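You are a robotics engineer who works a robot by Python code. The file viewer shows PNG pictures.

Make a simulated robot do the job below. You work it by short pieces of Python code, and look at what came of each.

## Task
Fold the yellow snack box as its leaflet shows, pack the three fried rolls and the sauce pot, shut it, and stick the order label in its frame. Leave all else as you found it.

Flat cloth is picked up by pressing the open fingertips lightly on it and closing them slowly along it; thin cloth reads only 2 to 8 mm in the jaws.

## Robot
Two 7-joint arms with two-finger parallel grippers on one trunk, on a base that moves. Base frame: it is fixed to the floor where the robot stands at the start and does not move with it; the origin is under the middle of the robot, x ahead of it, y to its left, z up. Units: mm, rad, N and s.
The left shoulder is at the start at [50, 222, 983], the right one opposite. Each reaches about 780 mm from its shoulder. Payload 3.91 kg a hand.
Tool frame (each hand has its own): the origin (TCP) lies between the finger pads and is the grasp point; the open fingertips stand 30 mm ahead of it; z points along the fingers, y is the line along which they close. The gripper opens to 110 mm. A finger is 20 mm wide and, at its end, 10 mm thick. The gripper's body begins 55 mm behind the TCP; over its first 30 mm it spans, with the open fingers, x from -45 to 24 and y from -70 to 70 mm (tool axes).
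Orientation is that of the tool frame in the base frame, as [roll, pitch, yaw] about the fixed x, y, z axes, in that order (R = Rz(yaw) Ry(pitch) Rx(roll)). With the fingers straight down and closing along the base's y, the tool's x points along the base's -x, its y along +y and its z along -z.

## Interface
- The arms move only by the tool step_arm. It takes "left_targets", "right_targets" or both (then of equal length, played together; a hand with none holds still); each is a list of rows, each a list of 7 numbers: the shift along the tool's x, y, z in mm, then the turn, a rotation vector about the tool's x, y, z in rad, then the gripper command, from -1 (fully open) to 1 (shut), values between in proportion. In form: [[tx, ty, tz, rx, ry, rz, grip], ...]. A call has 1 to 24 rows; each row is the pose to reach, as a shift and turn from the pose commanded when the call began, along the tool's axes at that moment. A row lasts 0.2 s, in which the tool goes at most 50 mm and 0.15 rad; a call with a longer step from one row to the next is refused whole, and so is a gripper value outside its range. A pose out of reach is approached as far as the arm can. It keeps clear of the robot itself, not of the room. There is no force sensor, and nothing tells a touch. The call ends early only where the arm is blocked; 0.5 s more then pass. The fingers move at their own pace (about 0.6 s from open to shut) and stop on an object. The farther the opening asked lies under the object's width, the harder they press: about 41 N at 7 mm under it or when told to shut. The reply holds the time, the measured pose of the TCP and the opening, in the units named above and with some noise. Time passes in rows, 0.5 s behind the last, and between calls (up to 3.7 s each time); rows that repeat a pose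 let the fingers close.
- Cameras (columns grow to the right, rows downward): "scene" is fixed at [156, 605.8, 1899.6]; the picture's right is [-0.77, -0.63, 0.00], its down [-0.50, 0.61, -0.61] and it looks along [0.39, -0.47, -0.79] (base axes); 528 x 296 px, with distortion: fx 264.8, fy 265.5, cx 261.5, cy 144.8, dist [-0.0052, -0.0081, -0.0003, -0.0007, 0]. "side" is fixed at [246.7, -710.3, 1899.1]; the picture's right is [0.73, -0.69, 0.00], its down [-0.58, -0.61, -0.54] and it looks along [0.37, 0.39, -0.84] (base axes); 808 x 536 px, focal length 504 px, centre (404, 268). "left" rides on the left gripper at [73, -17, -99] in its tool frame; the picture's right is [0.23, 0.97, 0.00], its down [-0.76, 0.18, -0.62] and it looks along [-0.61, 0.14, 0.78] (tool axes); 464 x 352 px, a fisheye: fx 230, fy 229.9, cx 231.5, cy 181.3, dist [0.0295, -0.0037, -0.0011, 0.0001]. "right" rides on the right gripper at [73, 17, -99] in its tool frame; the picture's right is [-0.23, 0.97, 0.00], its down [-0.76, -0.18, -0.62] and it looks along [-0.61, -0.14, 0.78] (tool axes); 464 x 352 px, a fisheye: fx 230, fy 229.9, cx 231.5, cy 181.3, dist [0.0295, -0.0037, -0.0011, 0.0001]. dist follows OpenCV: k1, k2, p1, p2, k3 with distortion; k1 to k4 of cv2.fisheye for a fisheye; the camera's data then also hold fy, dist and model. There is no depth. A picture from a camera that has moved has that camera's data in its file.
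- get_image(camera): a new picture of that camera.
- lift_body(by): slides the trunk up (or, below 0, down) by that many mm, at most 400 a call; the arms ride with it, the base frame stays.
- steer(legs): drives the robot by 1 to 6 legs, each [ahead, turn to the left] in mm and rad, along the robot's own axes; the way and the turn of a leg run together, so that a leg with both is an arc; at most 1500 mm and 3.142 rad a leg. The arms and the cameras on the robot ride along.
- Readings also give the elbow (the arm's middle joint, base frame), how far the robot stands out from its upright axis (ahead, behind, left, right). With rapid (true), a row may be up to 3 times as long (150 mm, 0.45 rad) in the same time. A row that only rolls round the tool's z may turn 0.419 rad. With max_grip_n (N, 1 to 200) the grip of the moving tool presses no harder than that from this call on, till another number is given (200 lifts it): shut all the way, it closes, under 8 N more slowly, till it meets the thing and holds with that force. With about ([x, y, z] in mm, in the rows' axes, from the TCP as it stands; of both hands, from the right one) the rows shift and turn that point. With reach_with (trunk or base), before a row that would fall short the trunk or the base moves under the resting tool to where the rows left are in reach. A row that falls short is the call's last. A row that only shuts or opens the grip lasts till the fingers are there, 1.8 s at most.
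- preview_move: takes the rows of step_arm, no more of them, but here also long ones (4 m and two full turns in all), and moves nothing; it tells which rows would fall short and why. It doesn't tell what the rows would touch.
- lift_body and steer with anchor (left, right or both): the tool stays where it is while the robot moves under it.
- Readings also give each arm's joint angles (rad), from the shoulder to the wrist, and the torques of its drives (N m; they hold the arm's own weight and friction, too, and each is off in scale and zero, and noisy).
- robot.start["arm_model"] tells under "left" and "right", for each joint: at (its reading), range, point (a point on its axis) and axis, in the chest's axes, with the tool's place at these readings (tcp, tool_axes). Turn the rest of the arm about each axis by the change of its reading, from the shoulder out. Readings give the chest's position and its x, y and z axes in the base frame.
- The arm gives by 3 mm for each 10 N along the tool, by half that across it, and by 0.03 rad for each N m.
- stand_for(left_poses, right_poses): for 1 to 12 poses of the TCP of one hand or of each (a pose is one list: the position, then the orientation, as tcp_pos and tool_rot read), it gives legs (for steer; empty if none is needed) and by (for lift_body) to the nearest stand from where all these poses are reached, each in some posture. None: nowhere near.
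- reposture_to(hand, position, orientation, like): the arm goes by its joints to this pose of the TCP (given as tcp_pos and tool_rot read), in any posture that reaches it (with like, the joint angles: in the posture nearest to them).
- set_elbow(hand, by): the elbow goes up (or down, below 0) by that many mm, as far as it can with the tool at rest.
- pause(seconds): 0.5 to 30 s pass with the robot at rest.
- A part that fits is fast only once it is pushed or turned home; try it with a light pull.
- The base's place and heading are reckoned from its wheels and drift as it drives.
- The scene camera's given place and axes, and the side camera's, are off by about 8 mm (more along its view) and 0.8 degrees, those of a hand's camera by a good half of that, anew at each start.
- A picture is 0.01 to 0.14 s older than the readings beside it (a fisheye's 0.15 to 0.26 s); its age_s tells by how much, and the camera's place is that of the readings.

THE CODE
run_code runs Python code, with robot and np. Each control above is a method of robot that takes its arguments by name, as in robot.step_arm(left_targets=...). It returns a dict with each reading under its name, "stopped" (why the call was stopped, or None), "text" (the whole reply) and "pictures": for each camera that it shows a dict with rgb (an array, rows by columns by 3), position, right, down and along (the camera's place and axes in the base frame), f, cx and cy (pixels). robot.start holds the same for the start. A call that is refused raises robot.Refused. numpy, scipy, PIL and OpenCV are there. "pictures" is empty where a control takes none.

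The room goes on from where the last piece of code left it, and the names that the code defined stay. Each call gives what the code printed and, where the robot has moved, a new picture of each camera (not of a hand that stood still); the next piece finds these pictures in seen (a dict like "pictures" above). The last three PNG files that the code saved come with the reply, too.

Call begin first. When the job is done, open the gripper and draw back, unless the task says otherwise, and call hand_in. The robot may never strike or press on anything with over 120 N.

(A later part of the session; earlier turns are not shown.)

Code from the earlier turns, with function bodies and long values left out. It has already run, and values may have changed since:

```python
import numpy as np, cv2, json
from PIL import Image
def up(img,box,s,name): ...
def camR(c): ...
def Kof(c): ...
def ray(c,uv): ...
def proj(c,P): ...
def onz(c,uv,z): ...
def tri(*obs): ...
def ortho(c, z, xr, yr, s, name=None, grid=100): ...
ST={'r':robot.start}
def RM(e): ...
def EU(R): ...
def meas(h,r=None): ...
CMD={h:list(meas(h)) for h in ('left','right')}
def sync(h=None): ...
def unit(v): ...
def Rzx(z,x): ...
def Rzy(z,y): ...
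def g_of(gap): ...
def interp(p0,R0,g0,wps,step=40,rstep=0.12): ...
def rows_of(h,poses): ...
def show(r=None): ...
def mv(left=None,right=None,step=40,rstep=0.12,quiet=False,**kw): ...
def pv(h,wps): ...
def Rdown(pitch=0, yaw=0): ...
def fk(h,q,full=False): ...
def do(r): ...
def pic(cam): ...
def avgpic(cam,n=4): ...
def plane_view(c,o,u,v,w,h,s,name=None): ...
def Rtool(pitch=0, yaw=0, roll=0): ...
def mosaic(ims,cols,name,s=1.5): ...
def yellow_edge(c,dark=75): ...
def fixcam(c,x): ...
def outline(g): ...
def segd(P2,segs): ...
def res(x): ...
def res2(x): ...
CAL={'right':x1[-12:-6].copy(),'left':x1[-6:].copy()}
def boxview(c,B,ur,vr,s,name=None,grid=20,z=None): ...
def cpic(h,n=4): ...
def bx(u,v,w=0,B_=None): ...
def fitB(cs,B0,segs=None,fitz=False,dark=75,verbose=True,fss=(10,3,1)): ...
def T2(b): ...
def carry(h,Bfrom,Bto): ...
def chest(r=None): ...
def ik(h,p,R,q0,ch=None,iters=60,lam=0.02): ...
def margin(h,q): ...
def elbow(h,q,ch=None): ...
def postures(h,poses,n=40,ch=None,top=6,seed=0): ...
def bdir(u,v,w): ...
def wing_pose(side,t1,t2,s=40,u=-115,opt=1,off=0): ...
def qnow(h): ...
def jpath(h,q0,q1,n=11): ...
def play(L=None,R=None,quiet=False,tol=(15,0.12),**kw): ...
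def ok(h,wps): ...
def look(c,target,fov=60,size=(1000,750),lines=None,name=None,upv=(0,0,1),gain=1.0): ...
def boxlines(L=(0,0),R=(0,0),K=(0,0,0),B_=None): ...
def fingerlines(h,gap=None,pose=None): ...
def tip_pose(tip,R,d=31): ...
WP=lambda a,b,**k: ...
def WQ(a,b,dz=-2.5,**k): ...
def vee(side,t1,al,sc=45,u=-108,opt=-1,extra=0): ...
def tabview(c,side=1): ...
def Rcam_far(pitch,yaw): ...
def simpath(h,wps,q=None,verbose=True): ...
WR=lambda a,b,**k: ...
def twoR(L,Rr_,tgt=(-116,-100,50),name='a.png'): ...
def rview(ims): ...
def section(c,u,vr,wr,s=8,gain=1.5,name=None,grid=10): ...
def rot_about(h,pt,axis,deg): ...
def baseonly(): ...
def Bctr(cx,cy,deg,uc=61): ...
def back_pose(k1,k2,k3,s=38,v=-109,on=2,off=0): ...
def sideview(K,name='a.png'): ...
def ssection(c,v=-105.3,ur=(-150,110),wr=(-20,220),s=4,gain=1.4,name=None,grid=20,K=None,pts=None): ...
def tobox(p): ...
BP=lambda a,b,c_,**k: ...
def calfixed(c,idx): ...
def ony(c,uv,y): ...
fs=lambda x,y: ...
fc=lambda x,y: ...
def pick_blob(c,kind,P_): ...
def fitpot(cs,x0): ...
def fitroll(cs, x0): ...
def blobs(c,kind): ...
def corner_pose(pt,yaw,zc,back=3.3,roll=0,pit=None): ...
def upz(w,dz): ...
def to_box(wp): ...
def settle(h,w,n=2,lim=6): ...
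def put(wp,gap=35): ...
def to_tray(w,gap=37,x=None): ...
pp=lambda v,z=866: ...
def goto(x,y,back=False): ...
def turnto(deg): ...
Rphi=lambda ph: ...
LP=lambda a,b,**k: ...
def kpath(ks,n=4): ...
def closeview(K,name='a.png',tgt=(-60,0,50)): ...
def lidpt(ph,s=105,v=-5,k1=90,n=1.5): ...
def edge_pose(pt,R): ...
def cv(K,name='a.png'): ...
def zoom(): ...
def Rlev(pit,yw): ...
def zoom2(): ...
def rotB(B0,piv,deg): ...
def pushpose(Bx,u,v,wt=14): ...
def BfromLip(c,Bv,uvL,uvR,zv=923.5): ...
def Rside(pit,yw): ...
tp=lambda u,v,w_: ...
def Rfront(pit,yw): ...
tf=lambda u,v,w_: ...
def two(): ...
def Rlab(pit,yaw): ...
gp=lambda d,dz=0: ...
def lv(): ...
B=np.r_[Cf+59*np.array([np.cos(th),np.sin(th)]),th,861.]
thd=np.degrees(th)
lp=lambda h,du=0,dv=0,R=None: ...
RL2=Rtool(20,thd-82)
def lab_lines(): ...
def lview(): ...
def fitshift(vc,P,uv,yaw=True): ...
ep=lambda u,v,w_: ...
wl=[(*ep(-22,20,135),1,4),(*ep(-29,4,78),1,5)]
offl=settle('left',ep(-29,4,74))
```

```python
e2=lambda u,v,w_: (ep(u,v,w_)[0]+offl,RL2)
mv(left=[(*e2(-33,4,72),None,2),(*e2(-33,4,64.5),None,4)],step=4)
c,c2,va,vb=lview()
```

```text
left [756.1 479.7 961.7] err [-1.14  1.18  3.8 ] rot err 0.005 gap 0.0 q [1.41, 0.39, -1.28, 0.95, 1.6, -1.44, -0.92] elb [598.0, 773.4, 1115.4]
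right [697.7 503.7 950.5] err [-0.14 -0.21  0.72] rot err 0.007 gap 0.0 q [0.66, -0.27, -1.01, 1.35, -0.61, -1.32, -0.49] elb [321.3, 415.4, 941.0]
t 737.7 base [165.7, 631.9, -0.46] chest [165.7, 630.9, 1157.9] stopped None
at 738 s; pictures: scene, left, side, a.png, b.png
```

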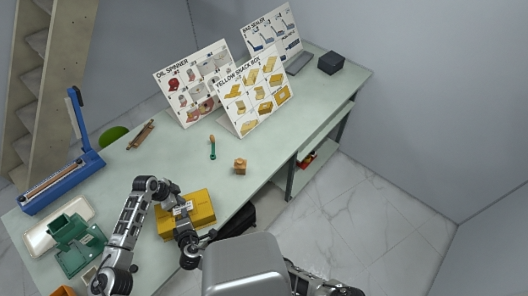

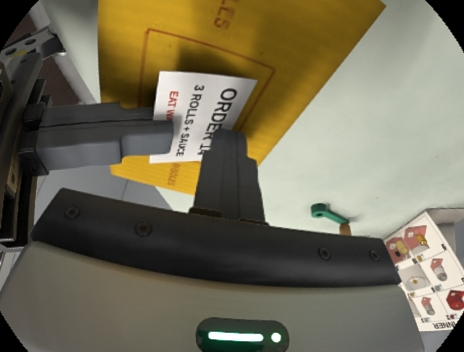

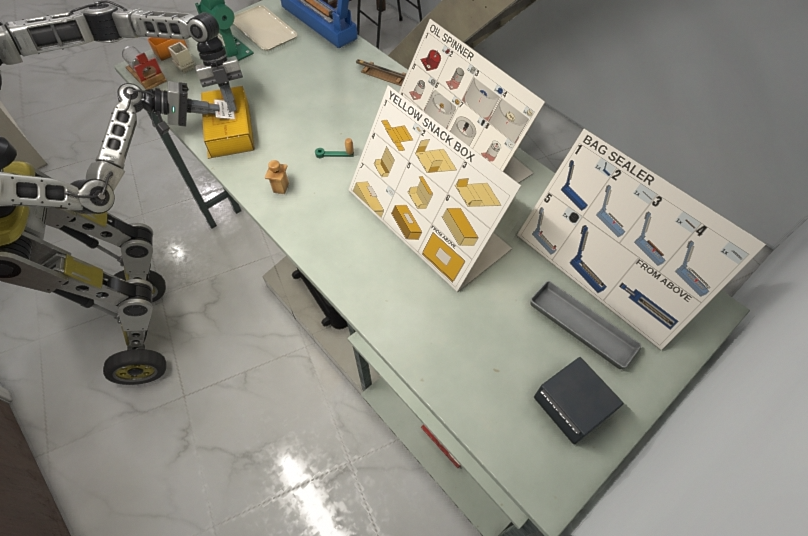

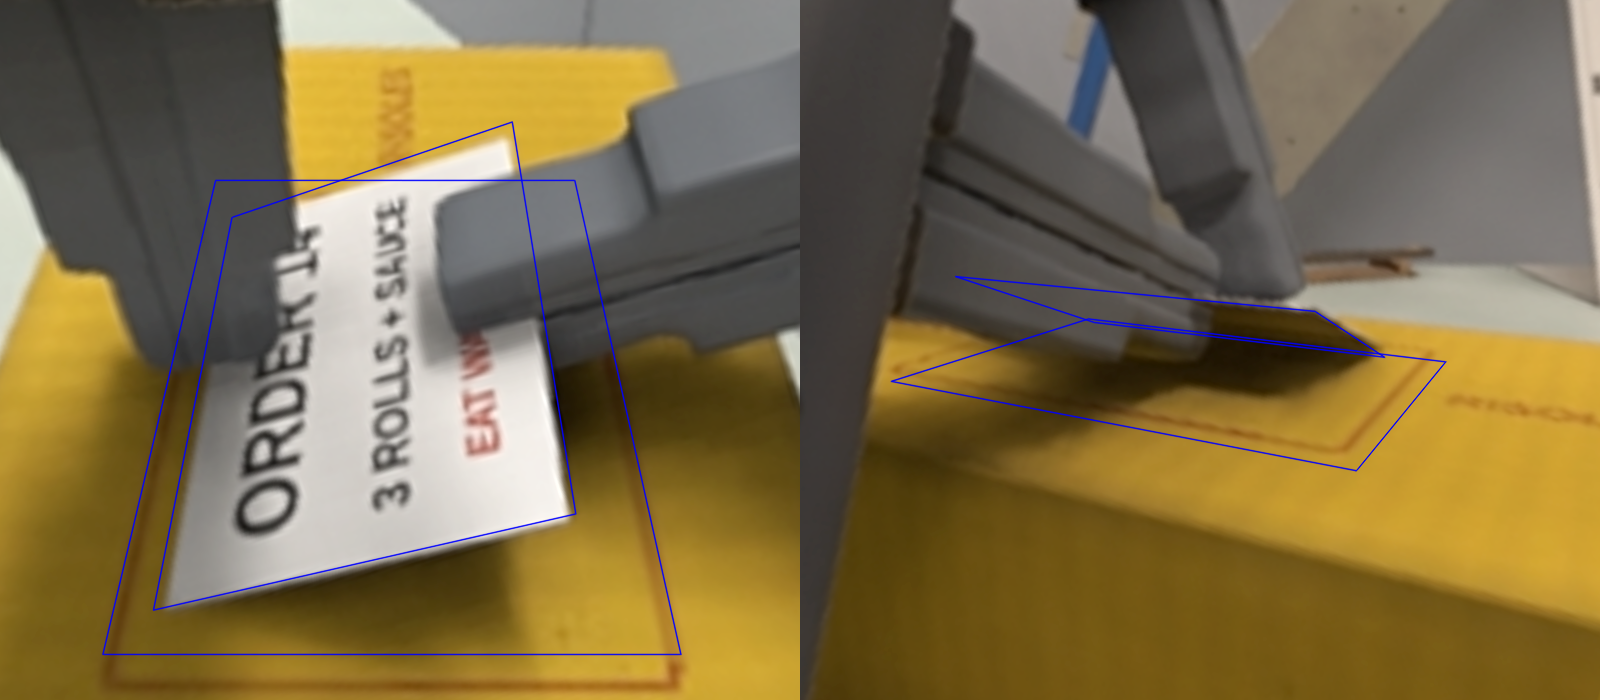

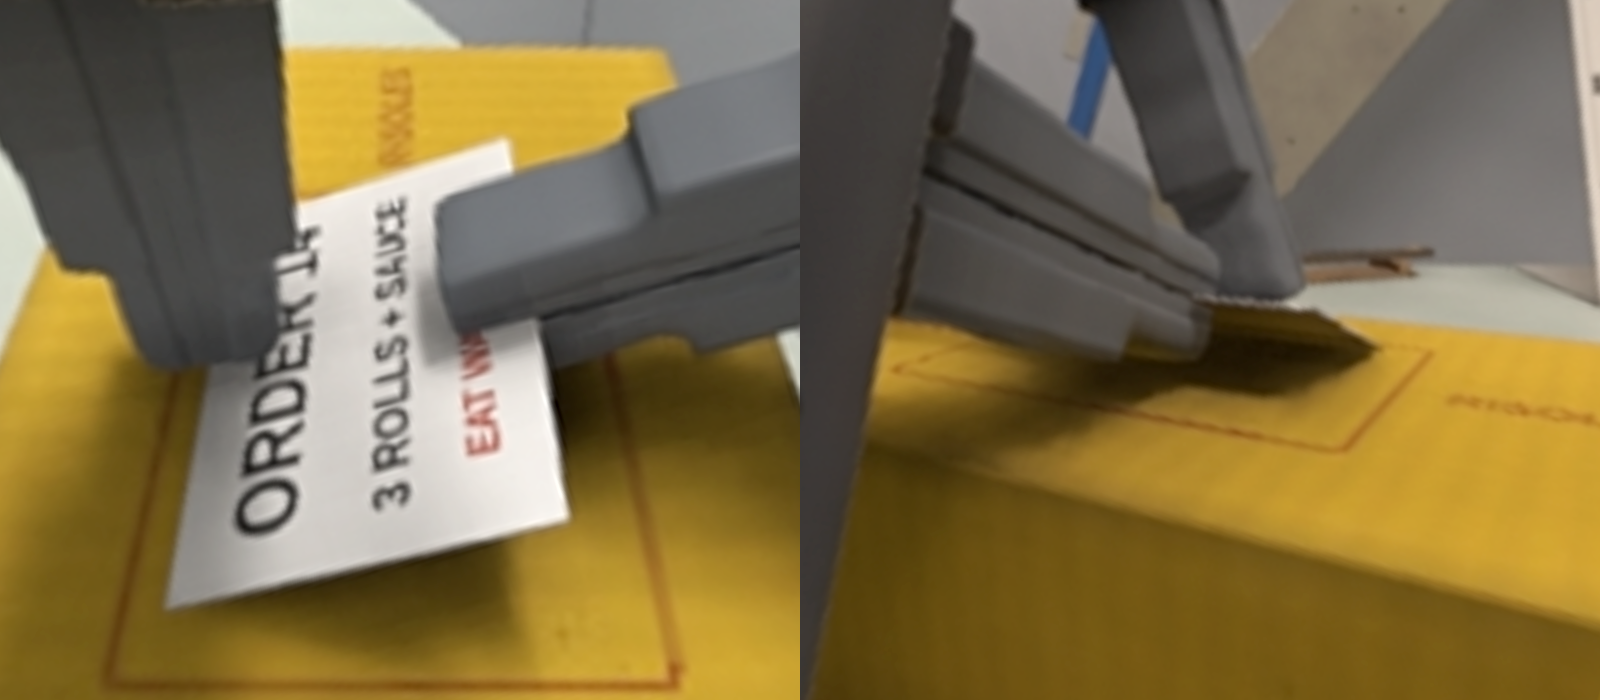

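```python
mv(right=[(None,None,g_of(6),4)],quiet=True)
p,R=CMD['right']
mv(right=[(p-8*R[:,2],R,None,3),(p-22*R[:,2],R,None,4)],left=[(*e2(-33,4,64),None,3),(*e2(-33,4,61.5),None,4)],step=4)
c,c2,va,vb=lview()
```

```text
left [756.7 479.4 956.9] err [-0.54  0.88  2.  ] rot err 0.005 gap 0.0 q [1.4, 0.39, -1.28, 0.96, 1.59, -1.44, -0.92] elb [601.5, 773.5, 1113.5]
right [680.  513.3 957.3] err [ 0.41  0.28 -0.73] rot err 0.001 gap 5.9 q [0.63, -0.27, -1.03, 1.43, -0.62, -1.39, -0.52] elb [313.1, 416.1, 937.3]
t 741.0 base [165.7, 631.9, -0.46] chest [165.8, 630.8, 1157.9] stopped None
at 741 s; pictures: scene, right, left, side, a.png, b.png
```

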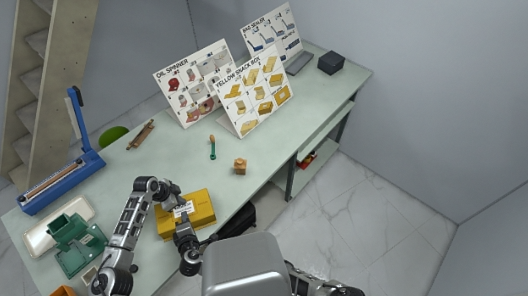

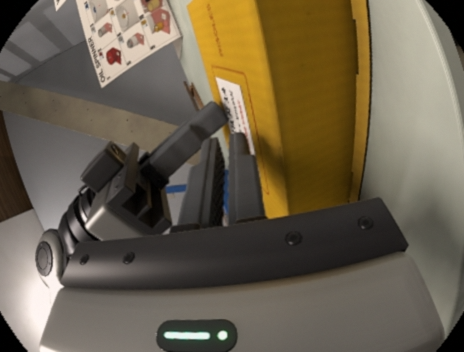

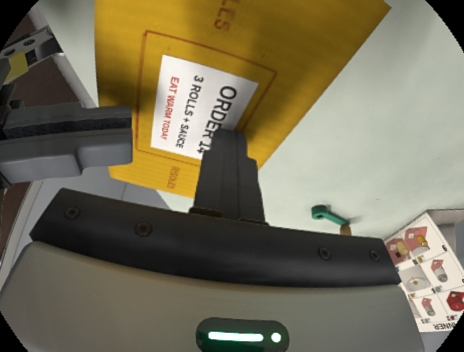

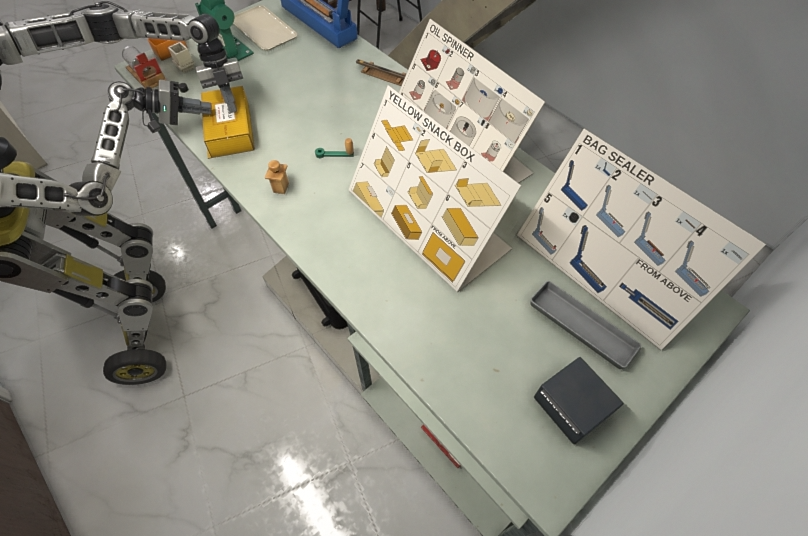

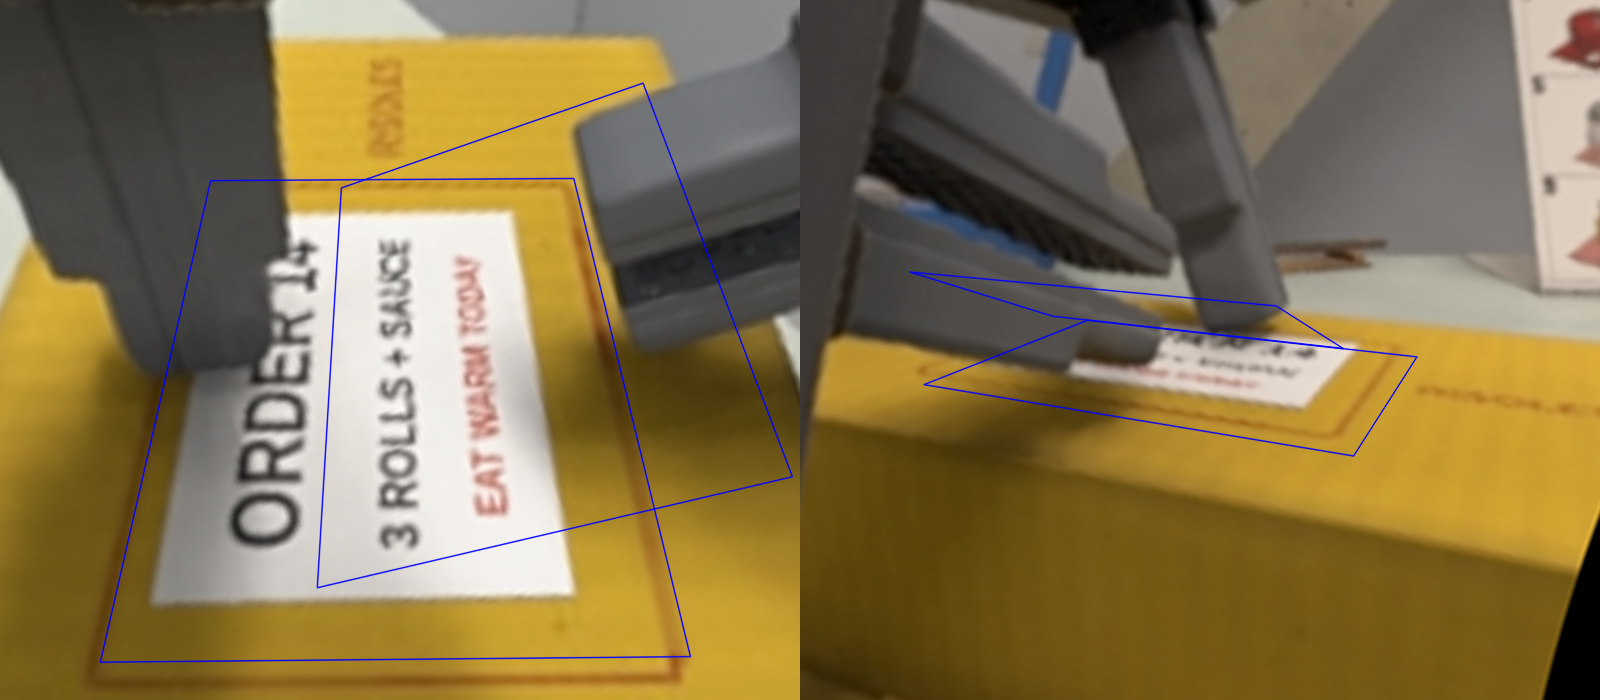

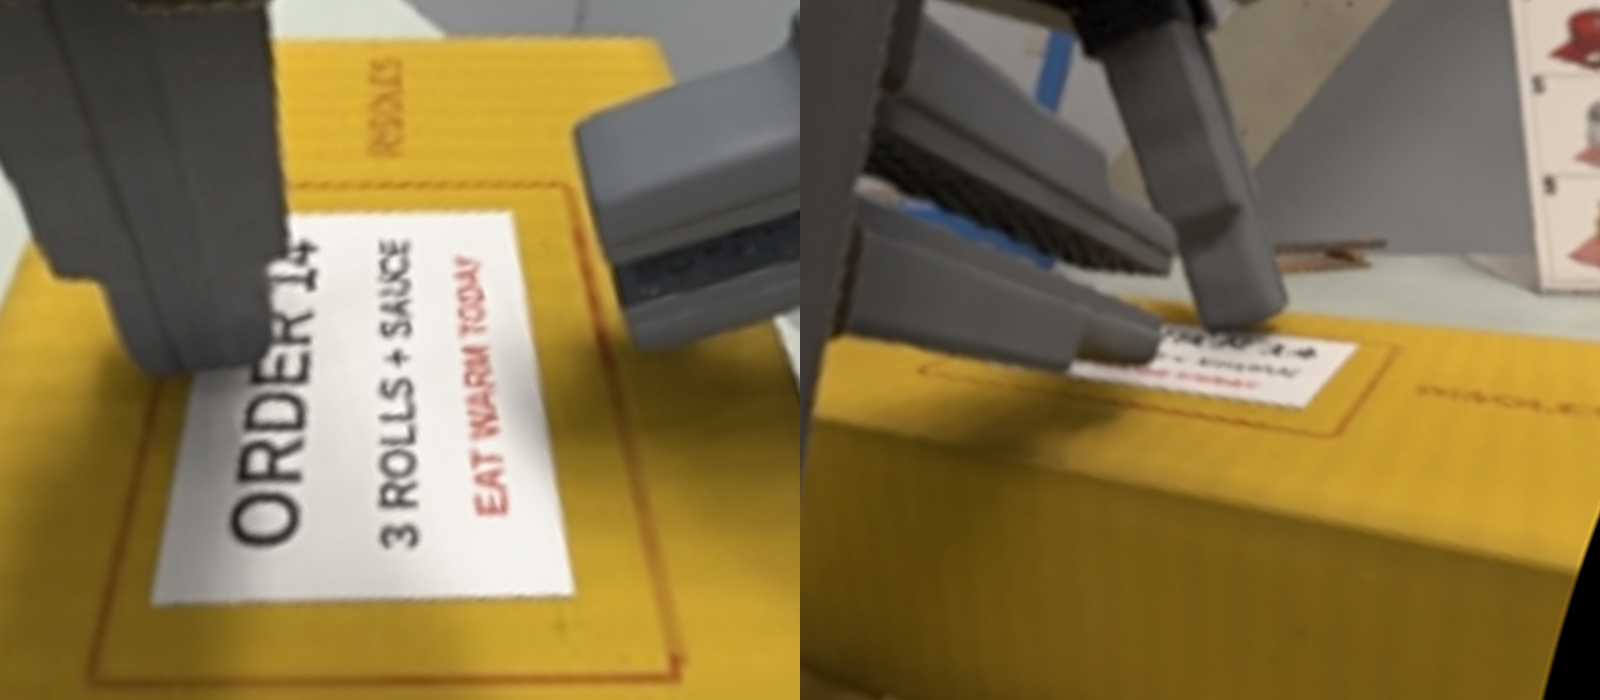

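```python
p,R=CMD['right']
wr=[(p-40*R[:,2]+[0,0,15],R,None,3),(p-60*R[:,2]+bdir(0,-130,30),R,None,5)]
ok('right',wr); mv(right=wr,step=25,quiet=True)
mv(left=[(*e2(-33,4,72),None,3)],step=5,quiet=True)
for u,v in ((-58,3),(-45,31),(-71,31),(-71,-25),(-45,-25)):
    mv(left=[(*e2(u,v,72),None,2),(*e2(u,v,66),None,2),(*e2(u,v,59),None,2),(*e2(u,v,59),None,5)],step=20,quiet=True)
    print(u,v,meas('left')[0]-CMD['left'][0])
    mv(left=[(*e2(u,v,66),None,1),(*e2(u,v,73),None,1)],step=10,quiet=True)
mv(left=[(*e2(-55,10,110),None,3)],step=15)
c=cpic('left',6); boxview(c,B,(-150,30),(-130,130),4,'a.png',z=923.5,grid=10);
```

```text
-58 3 [-0.73  1.11  4.7 ]
-45 31 [ 0.63 -0.34  3.7 ]
-71 31 [-0.71  0.95  4.3 ]
-71 -25 [-0.89  0.45  4.7 ]
-45 -25 [-0.35  0.36  5.  ]
left [ 739.8  495.8 1002.6] err [-0.44  2.08 -0.8 ] rot err 0.004 gap 0.0 q [1.47, 0.48, -1.28, 1.12, 1.64, -1.51, -0.82] elb [607.4, 796.4, 1133.9]
right [ 572.9  422.7 1009.5] err [ 1.16  1.13 -1.  ] rot err 0.002 gap 5.9 q [0.51, 0.05, -0.94, 2.1, -0.51, -1.62, -0.76] elb [251.7, 345.2, 903.8]
t 760.8 base [165.7, 631.9, -0.46] chest [166.1, 631.3, 1157.0] stopped None
at 761 s; pictures: scene, right, left, side, a.png
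```

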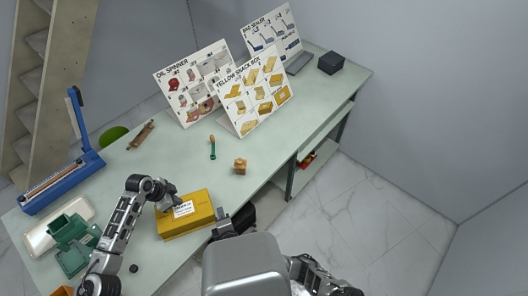

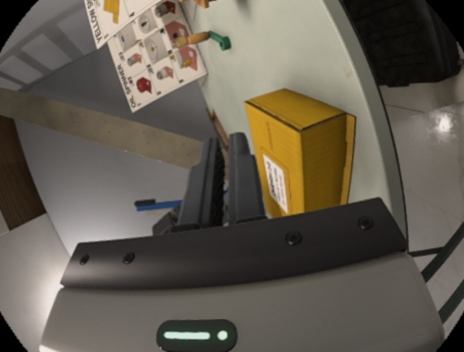

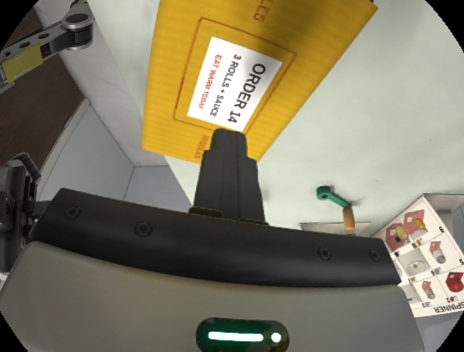

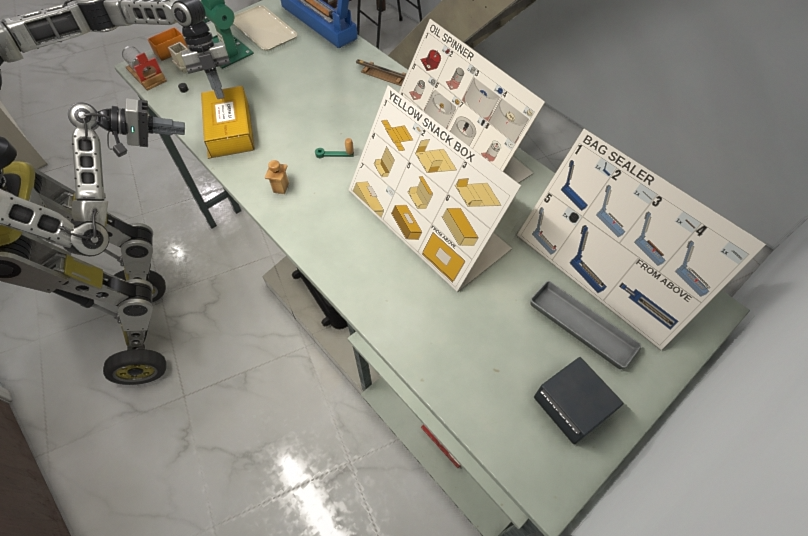

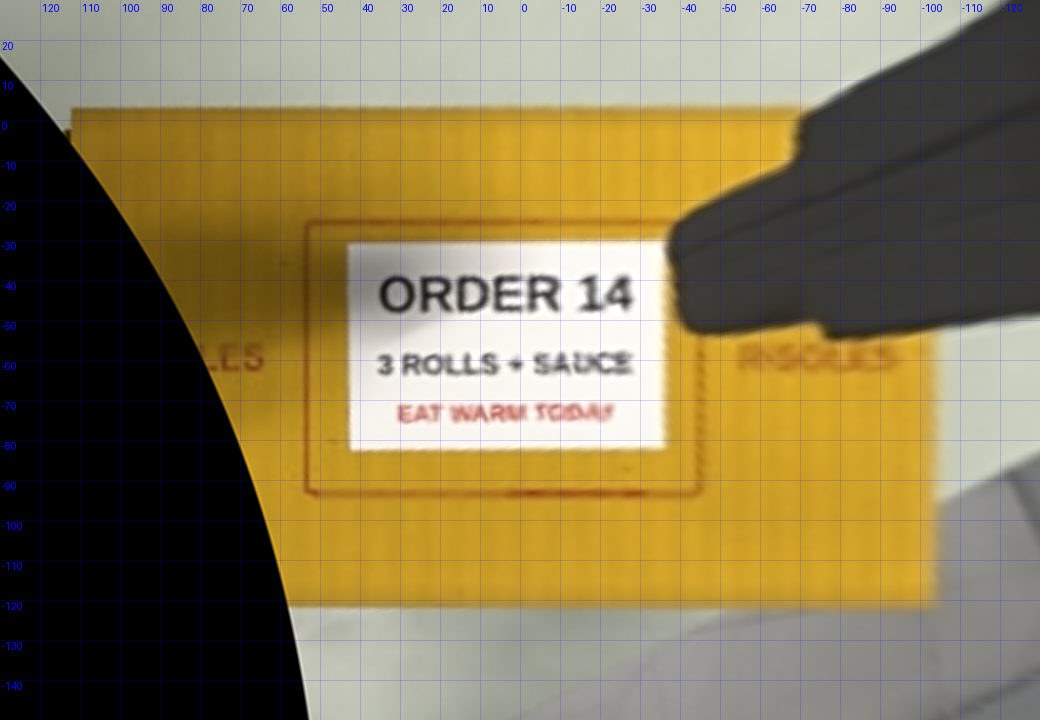

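```python
wl=[(bx(-70,30,190),Rtool(10,thd-60),None,3),(bx(-150,20,200),Rtool(0,thd),-1,8)]
ok('left',wl); mv(left=wl,quiet=True,max_grip_n=200)
p,R=CMD['right']
mv(right=[(np.array([540,340,1030.]),Rlab(15,-15),-1,5)],max_grip_n=200)
c=cpic('left',8); look(c,bx(-75,3,40),60,size=(1200,850),name='a.png',gain=1.2)
s=avgpic('scene',4); sd=avgpic('side',4)
s0=robot.start['pictures']
Image.fromarray(np.vstack([np.hstack([s0['side']['rgb'],sd['rgb']])])).save('b.png')
mosaic([s0['scene']['rgb'],s['rgb']],2,'c.png',1.6)
```

```text
left [ 659.5  547.3 1062.8] err [0.78 1.5  1.8 ] rot err 0.004 gap 110.2 q [1.66, 0.57, -1.38, 1.54, 1.65, -1.81, 0.99] elb [605.2, 823.5, 1181.8]
right [ 542.7  341.  1030. ] err [2.7 1.  0. ] rot err 0.004 gap 110.0 q [0.43, 0.45, -0.71, 2.34, -0.16, -1.29, -0.83] elb [176.6, 246.2, 912.3]
t 765.2 base [165.7, 631.9, -0.46] chest [165.5, 629.8, 1156.4] stopped None
at 765 s; pictures: scene, right, left, side, a.png, b.png, c.png
```

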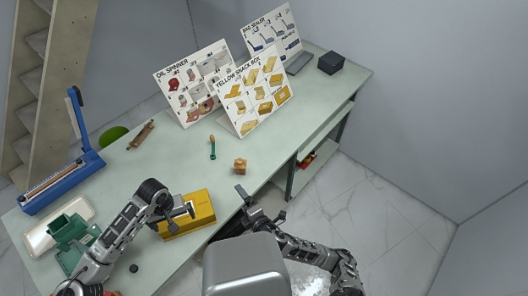

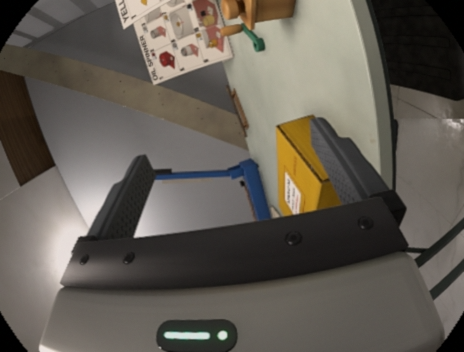

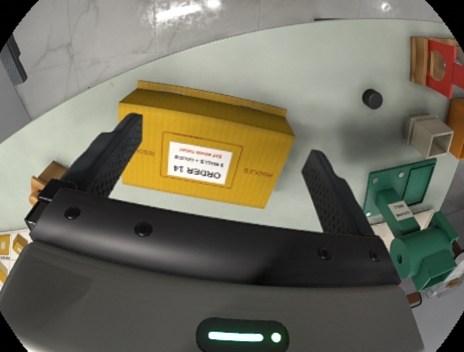

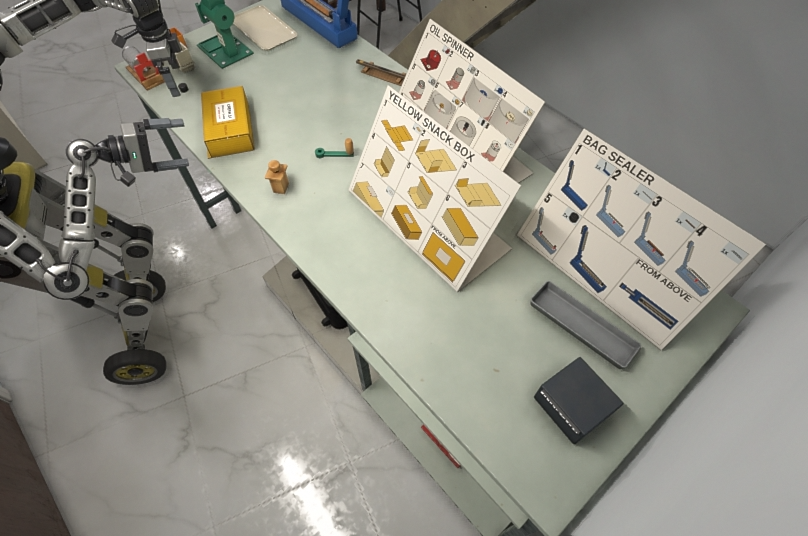

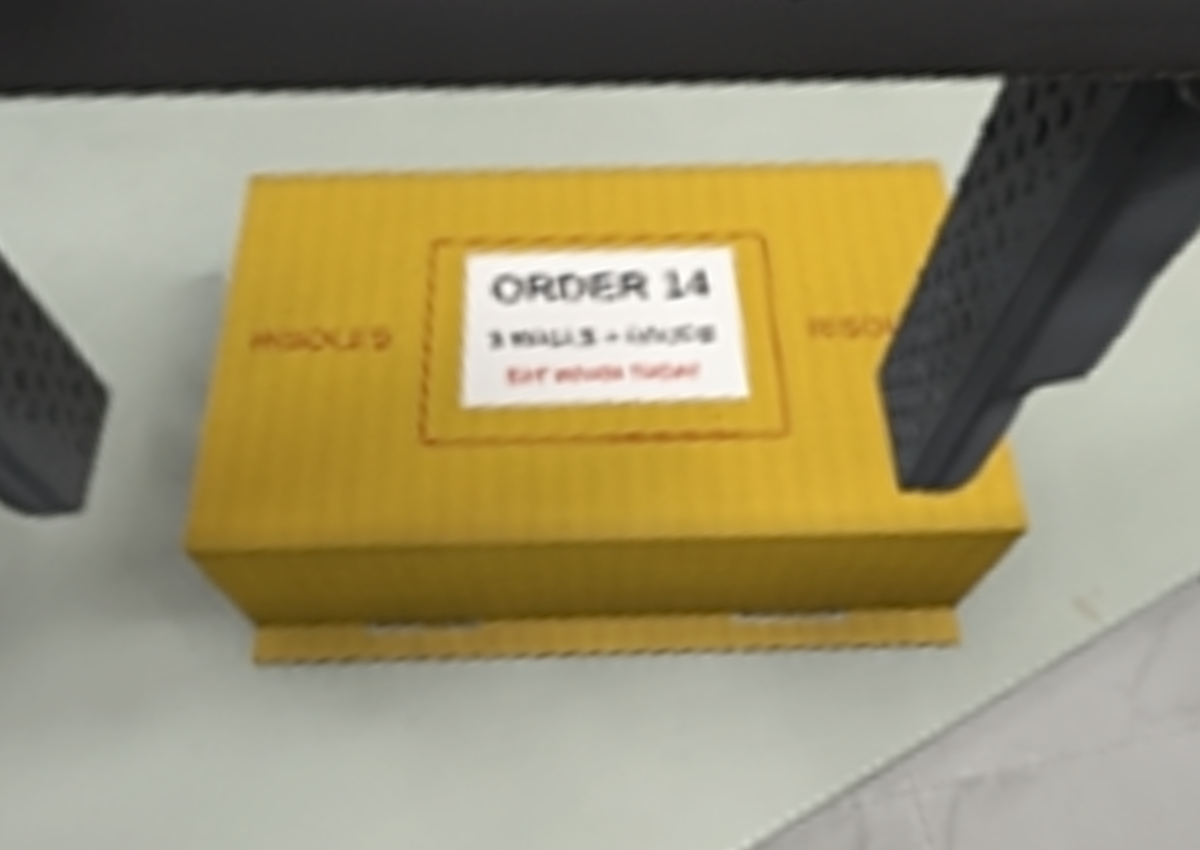

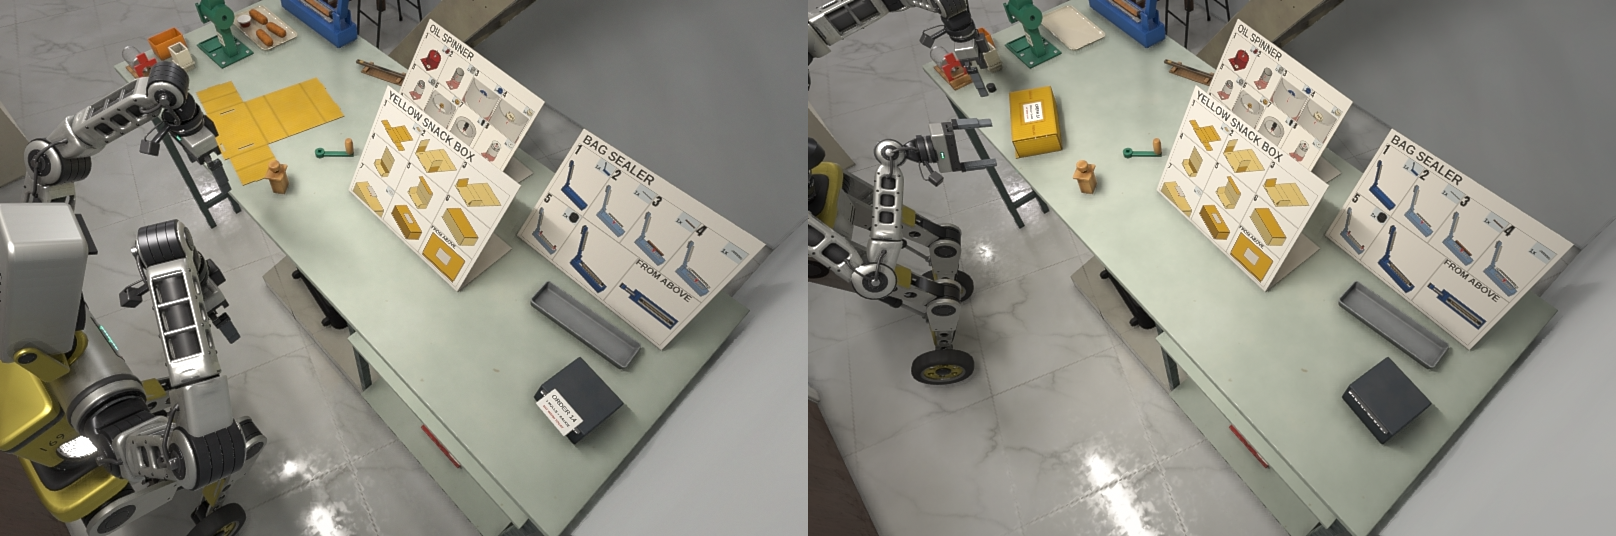

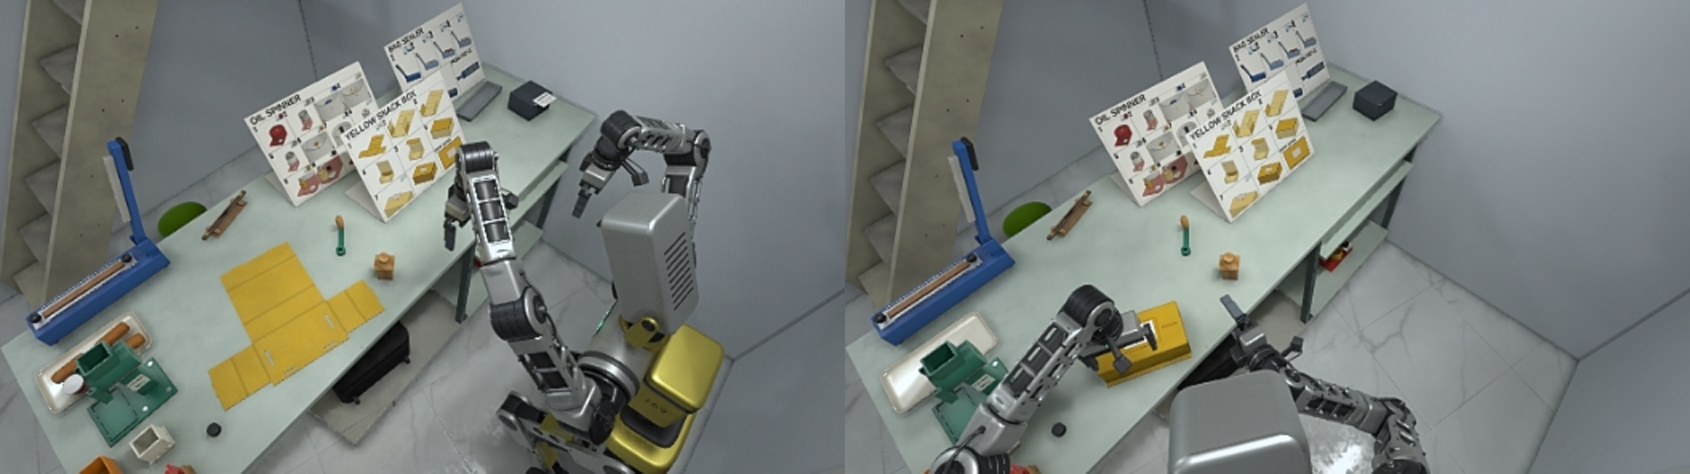

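```python
wl=[(bx(-110,130,190),Rtool(15,thd-55),None,6)]
ok('left',wl); mv(left=wl,quiet=True)
c=cpic('left',8); look(c,bx(-60,60,35),55,size=(1100,800),name='a.png',gain=1.3)
mv(left=[(np.array([590,640,1130.]),Rtool(0,thd-10),None,5)],quiet=True)
r=robot.steer(legs=[[-90,0]]); ST['r']=r; sync(); print(r['stopped'])
r=robot.pause(seconds=10); ST['r']=r; show()
sdc=fixcam(avgpic('side',8),CAL['side']); sc=fixcam(avgpic('scene',8),CAL['scene'])
mosaic([look(sc,(682,490,900),20,size=(700,600))['drawn'],look(sdc,(682,490,900),13,size=(700,600))['drawn']],2,'b.png',1)
```

```text
None
left [ 505.5  680.3 1130.3] err [-0.1  0.  -0.3] rot err 0.000 gap 110.2 q [1.94, 0.87, -1.45, 1.94, 1.95, -1.85, 0.95] elb [490.1, 956.2, 1236.7]
right [ 457.9  380.9 1029.4] err [-0.2  0.2 -0.1] rot err 0.000 gap 110.0 q [0.43, 0.46, -0.71, 2.34, -0.16, -1.29, -0.83] elb [90.6, 286.5, 913.0]
t 780.6 base [82.9, 670.5, -0.464] chest [81.6, 671.2, 1155.8] stopped None
at 781 s; pictures: scene, right, left, side, a.png, b.png
```

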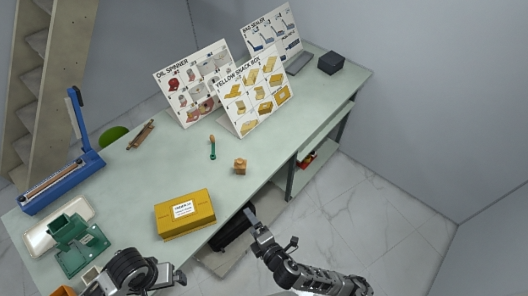

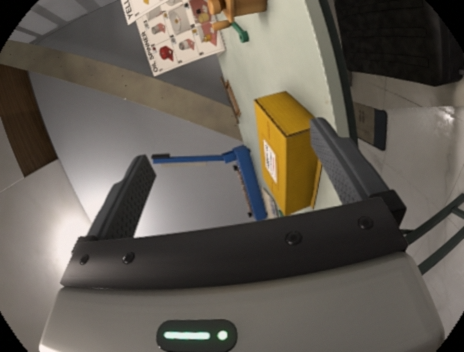

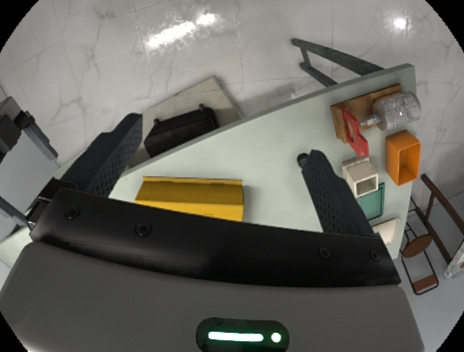

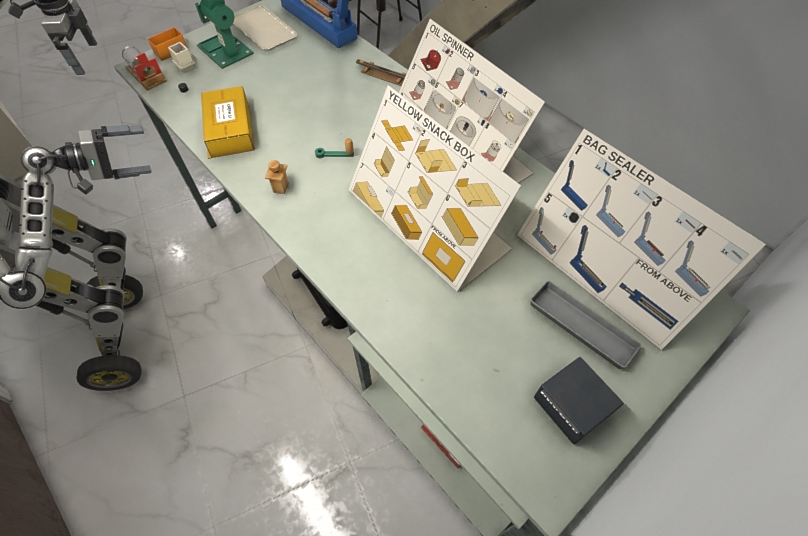

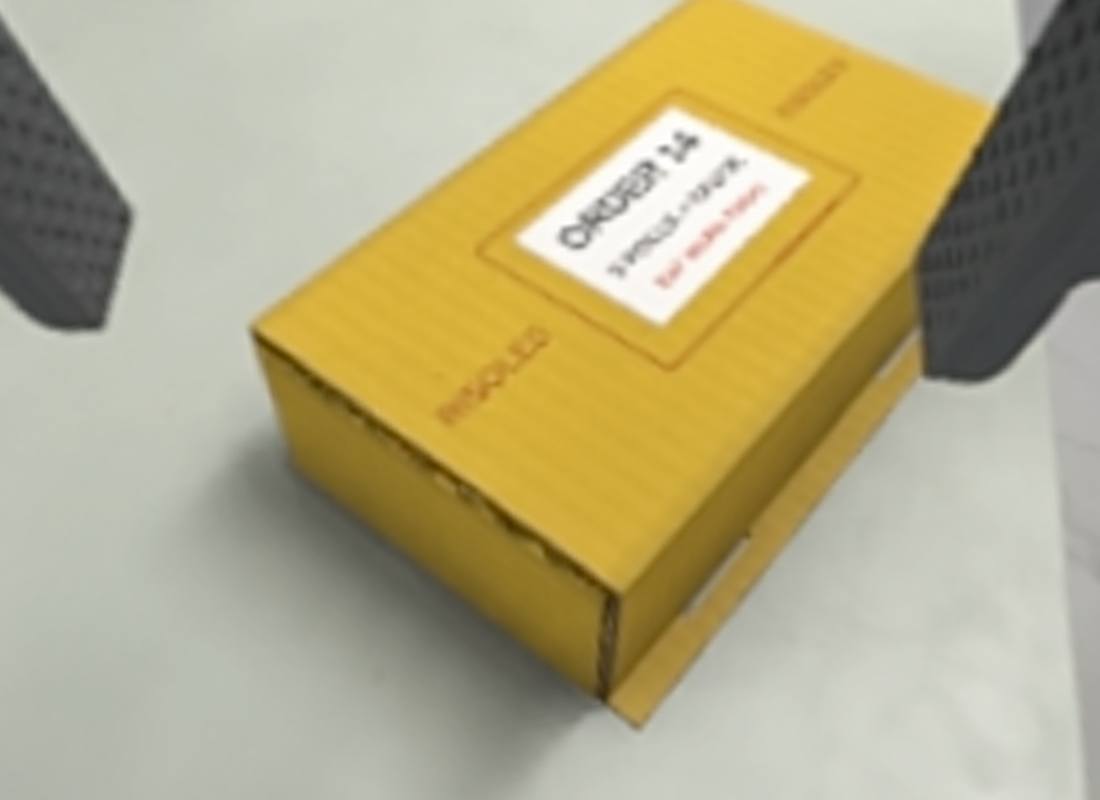

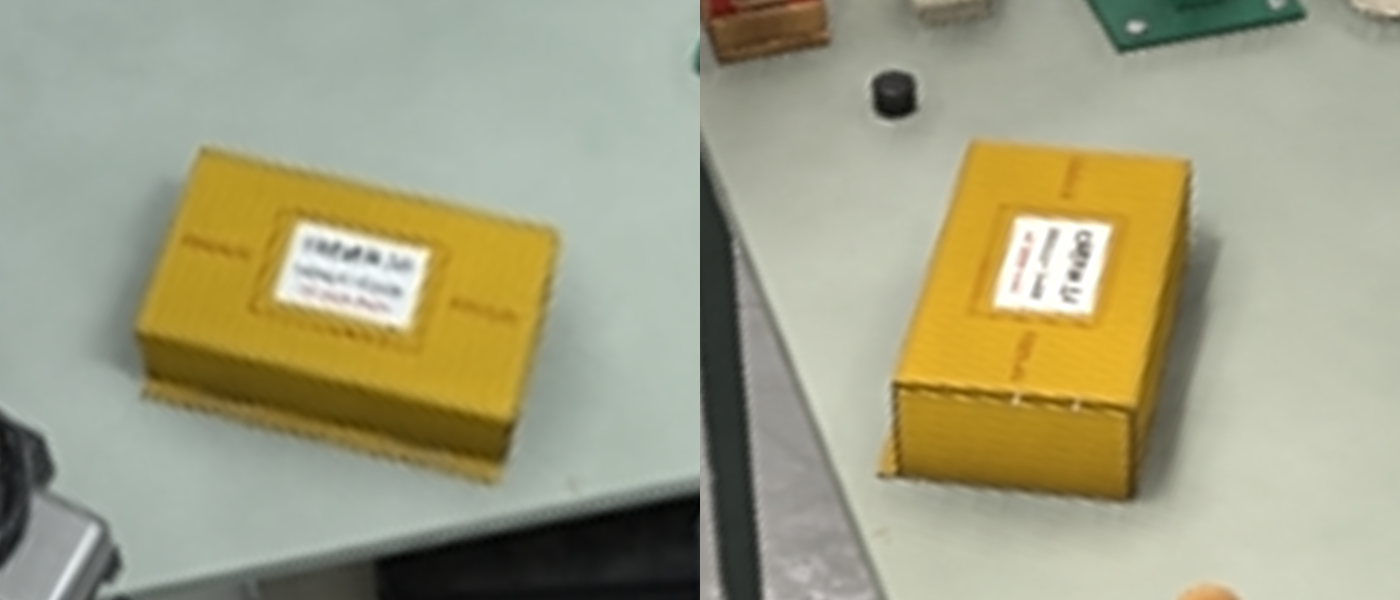

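Request:
hand_in()

```text
Handed in.
```

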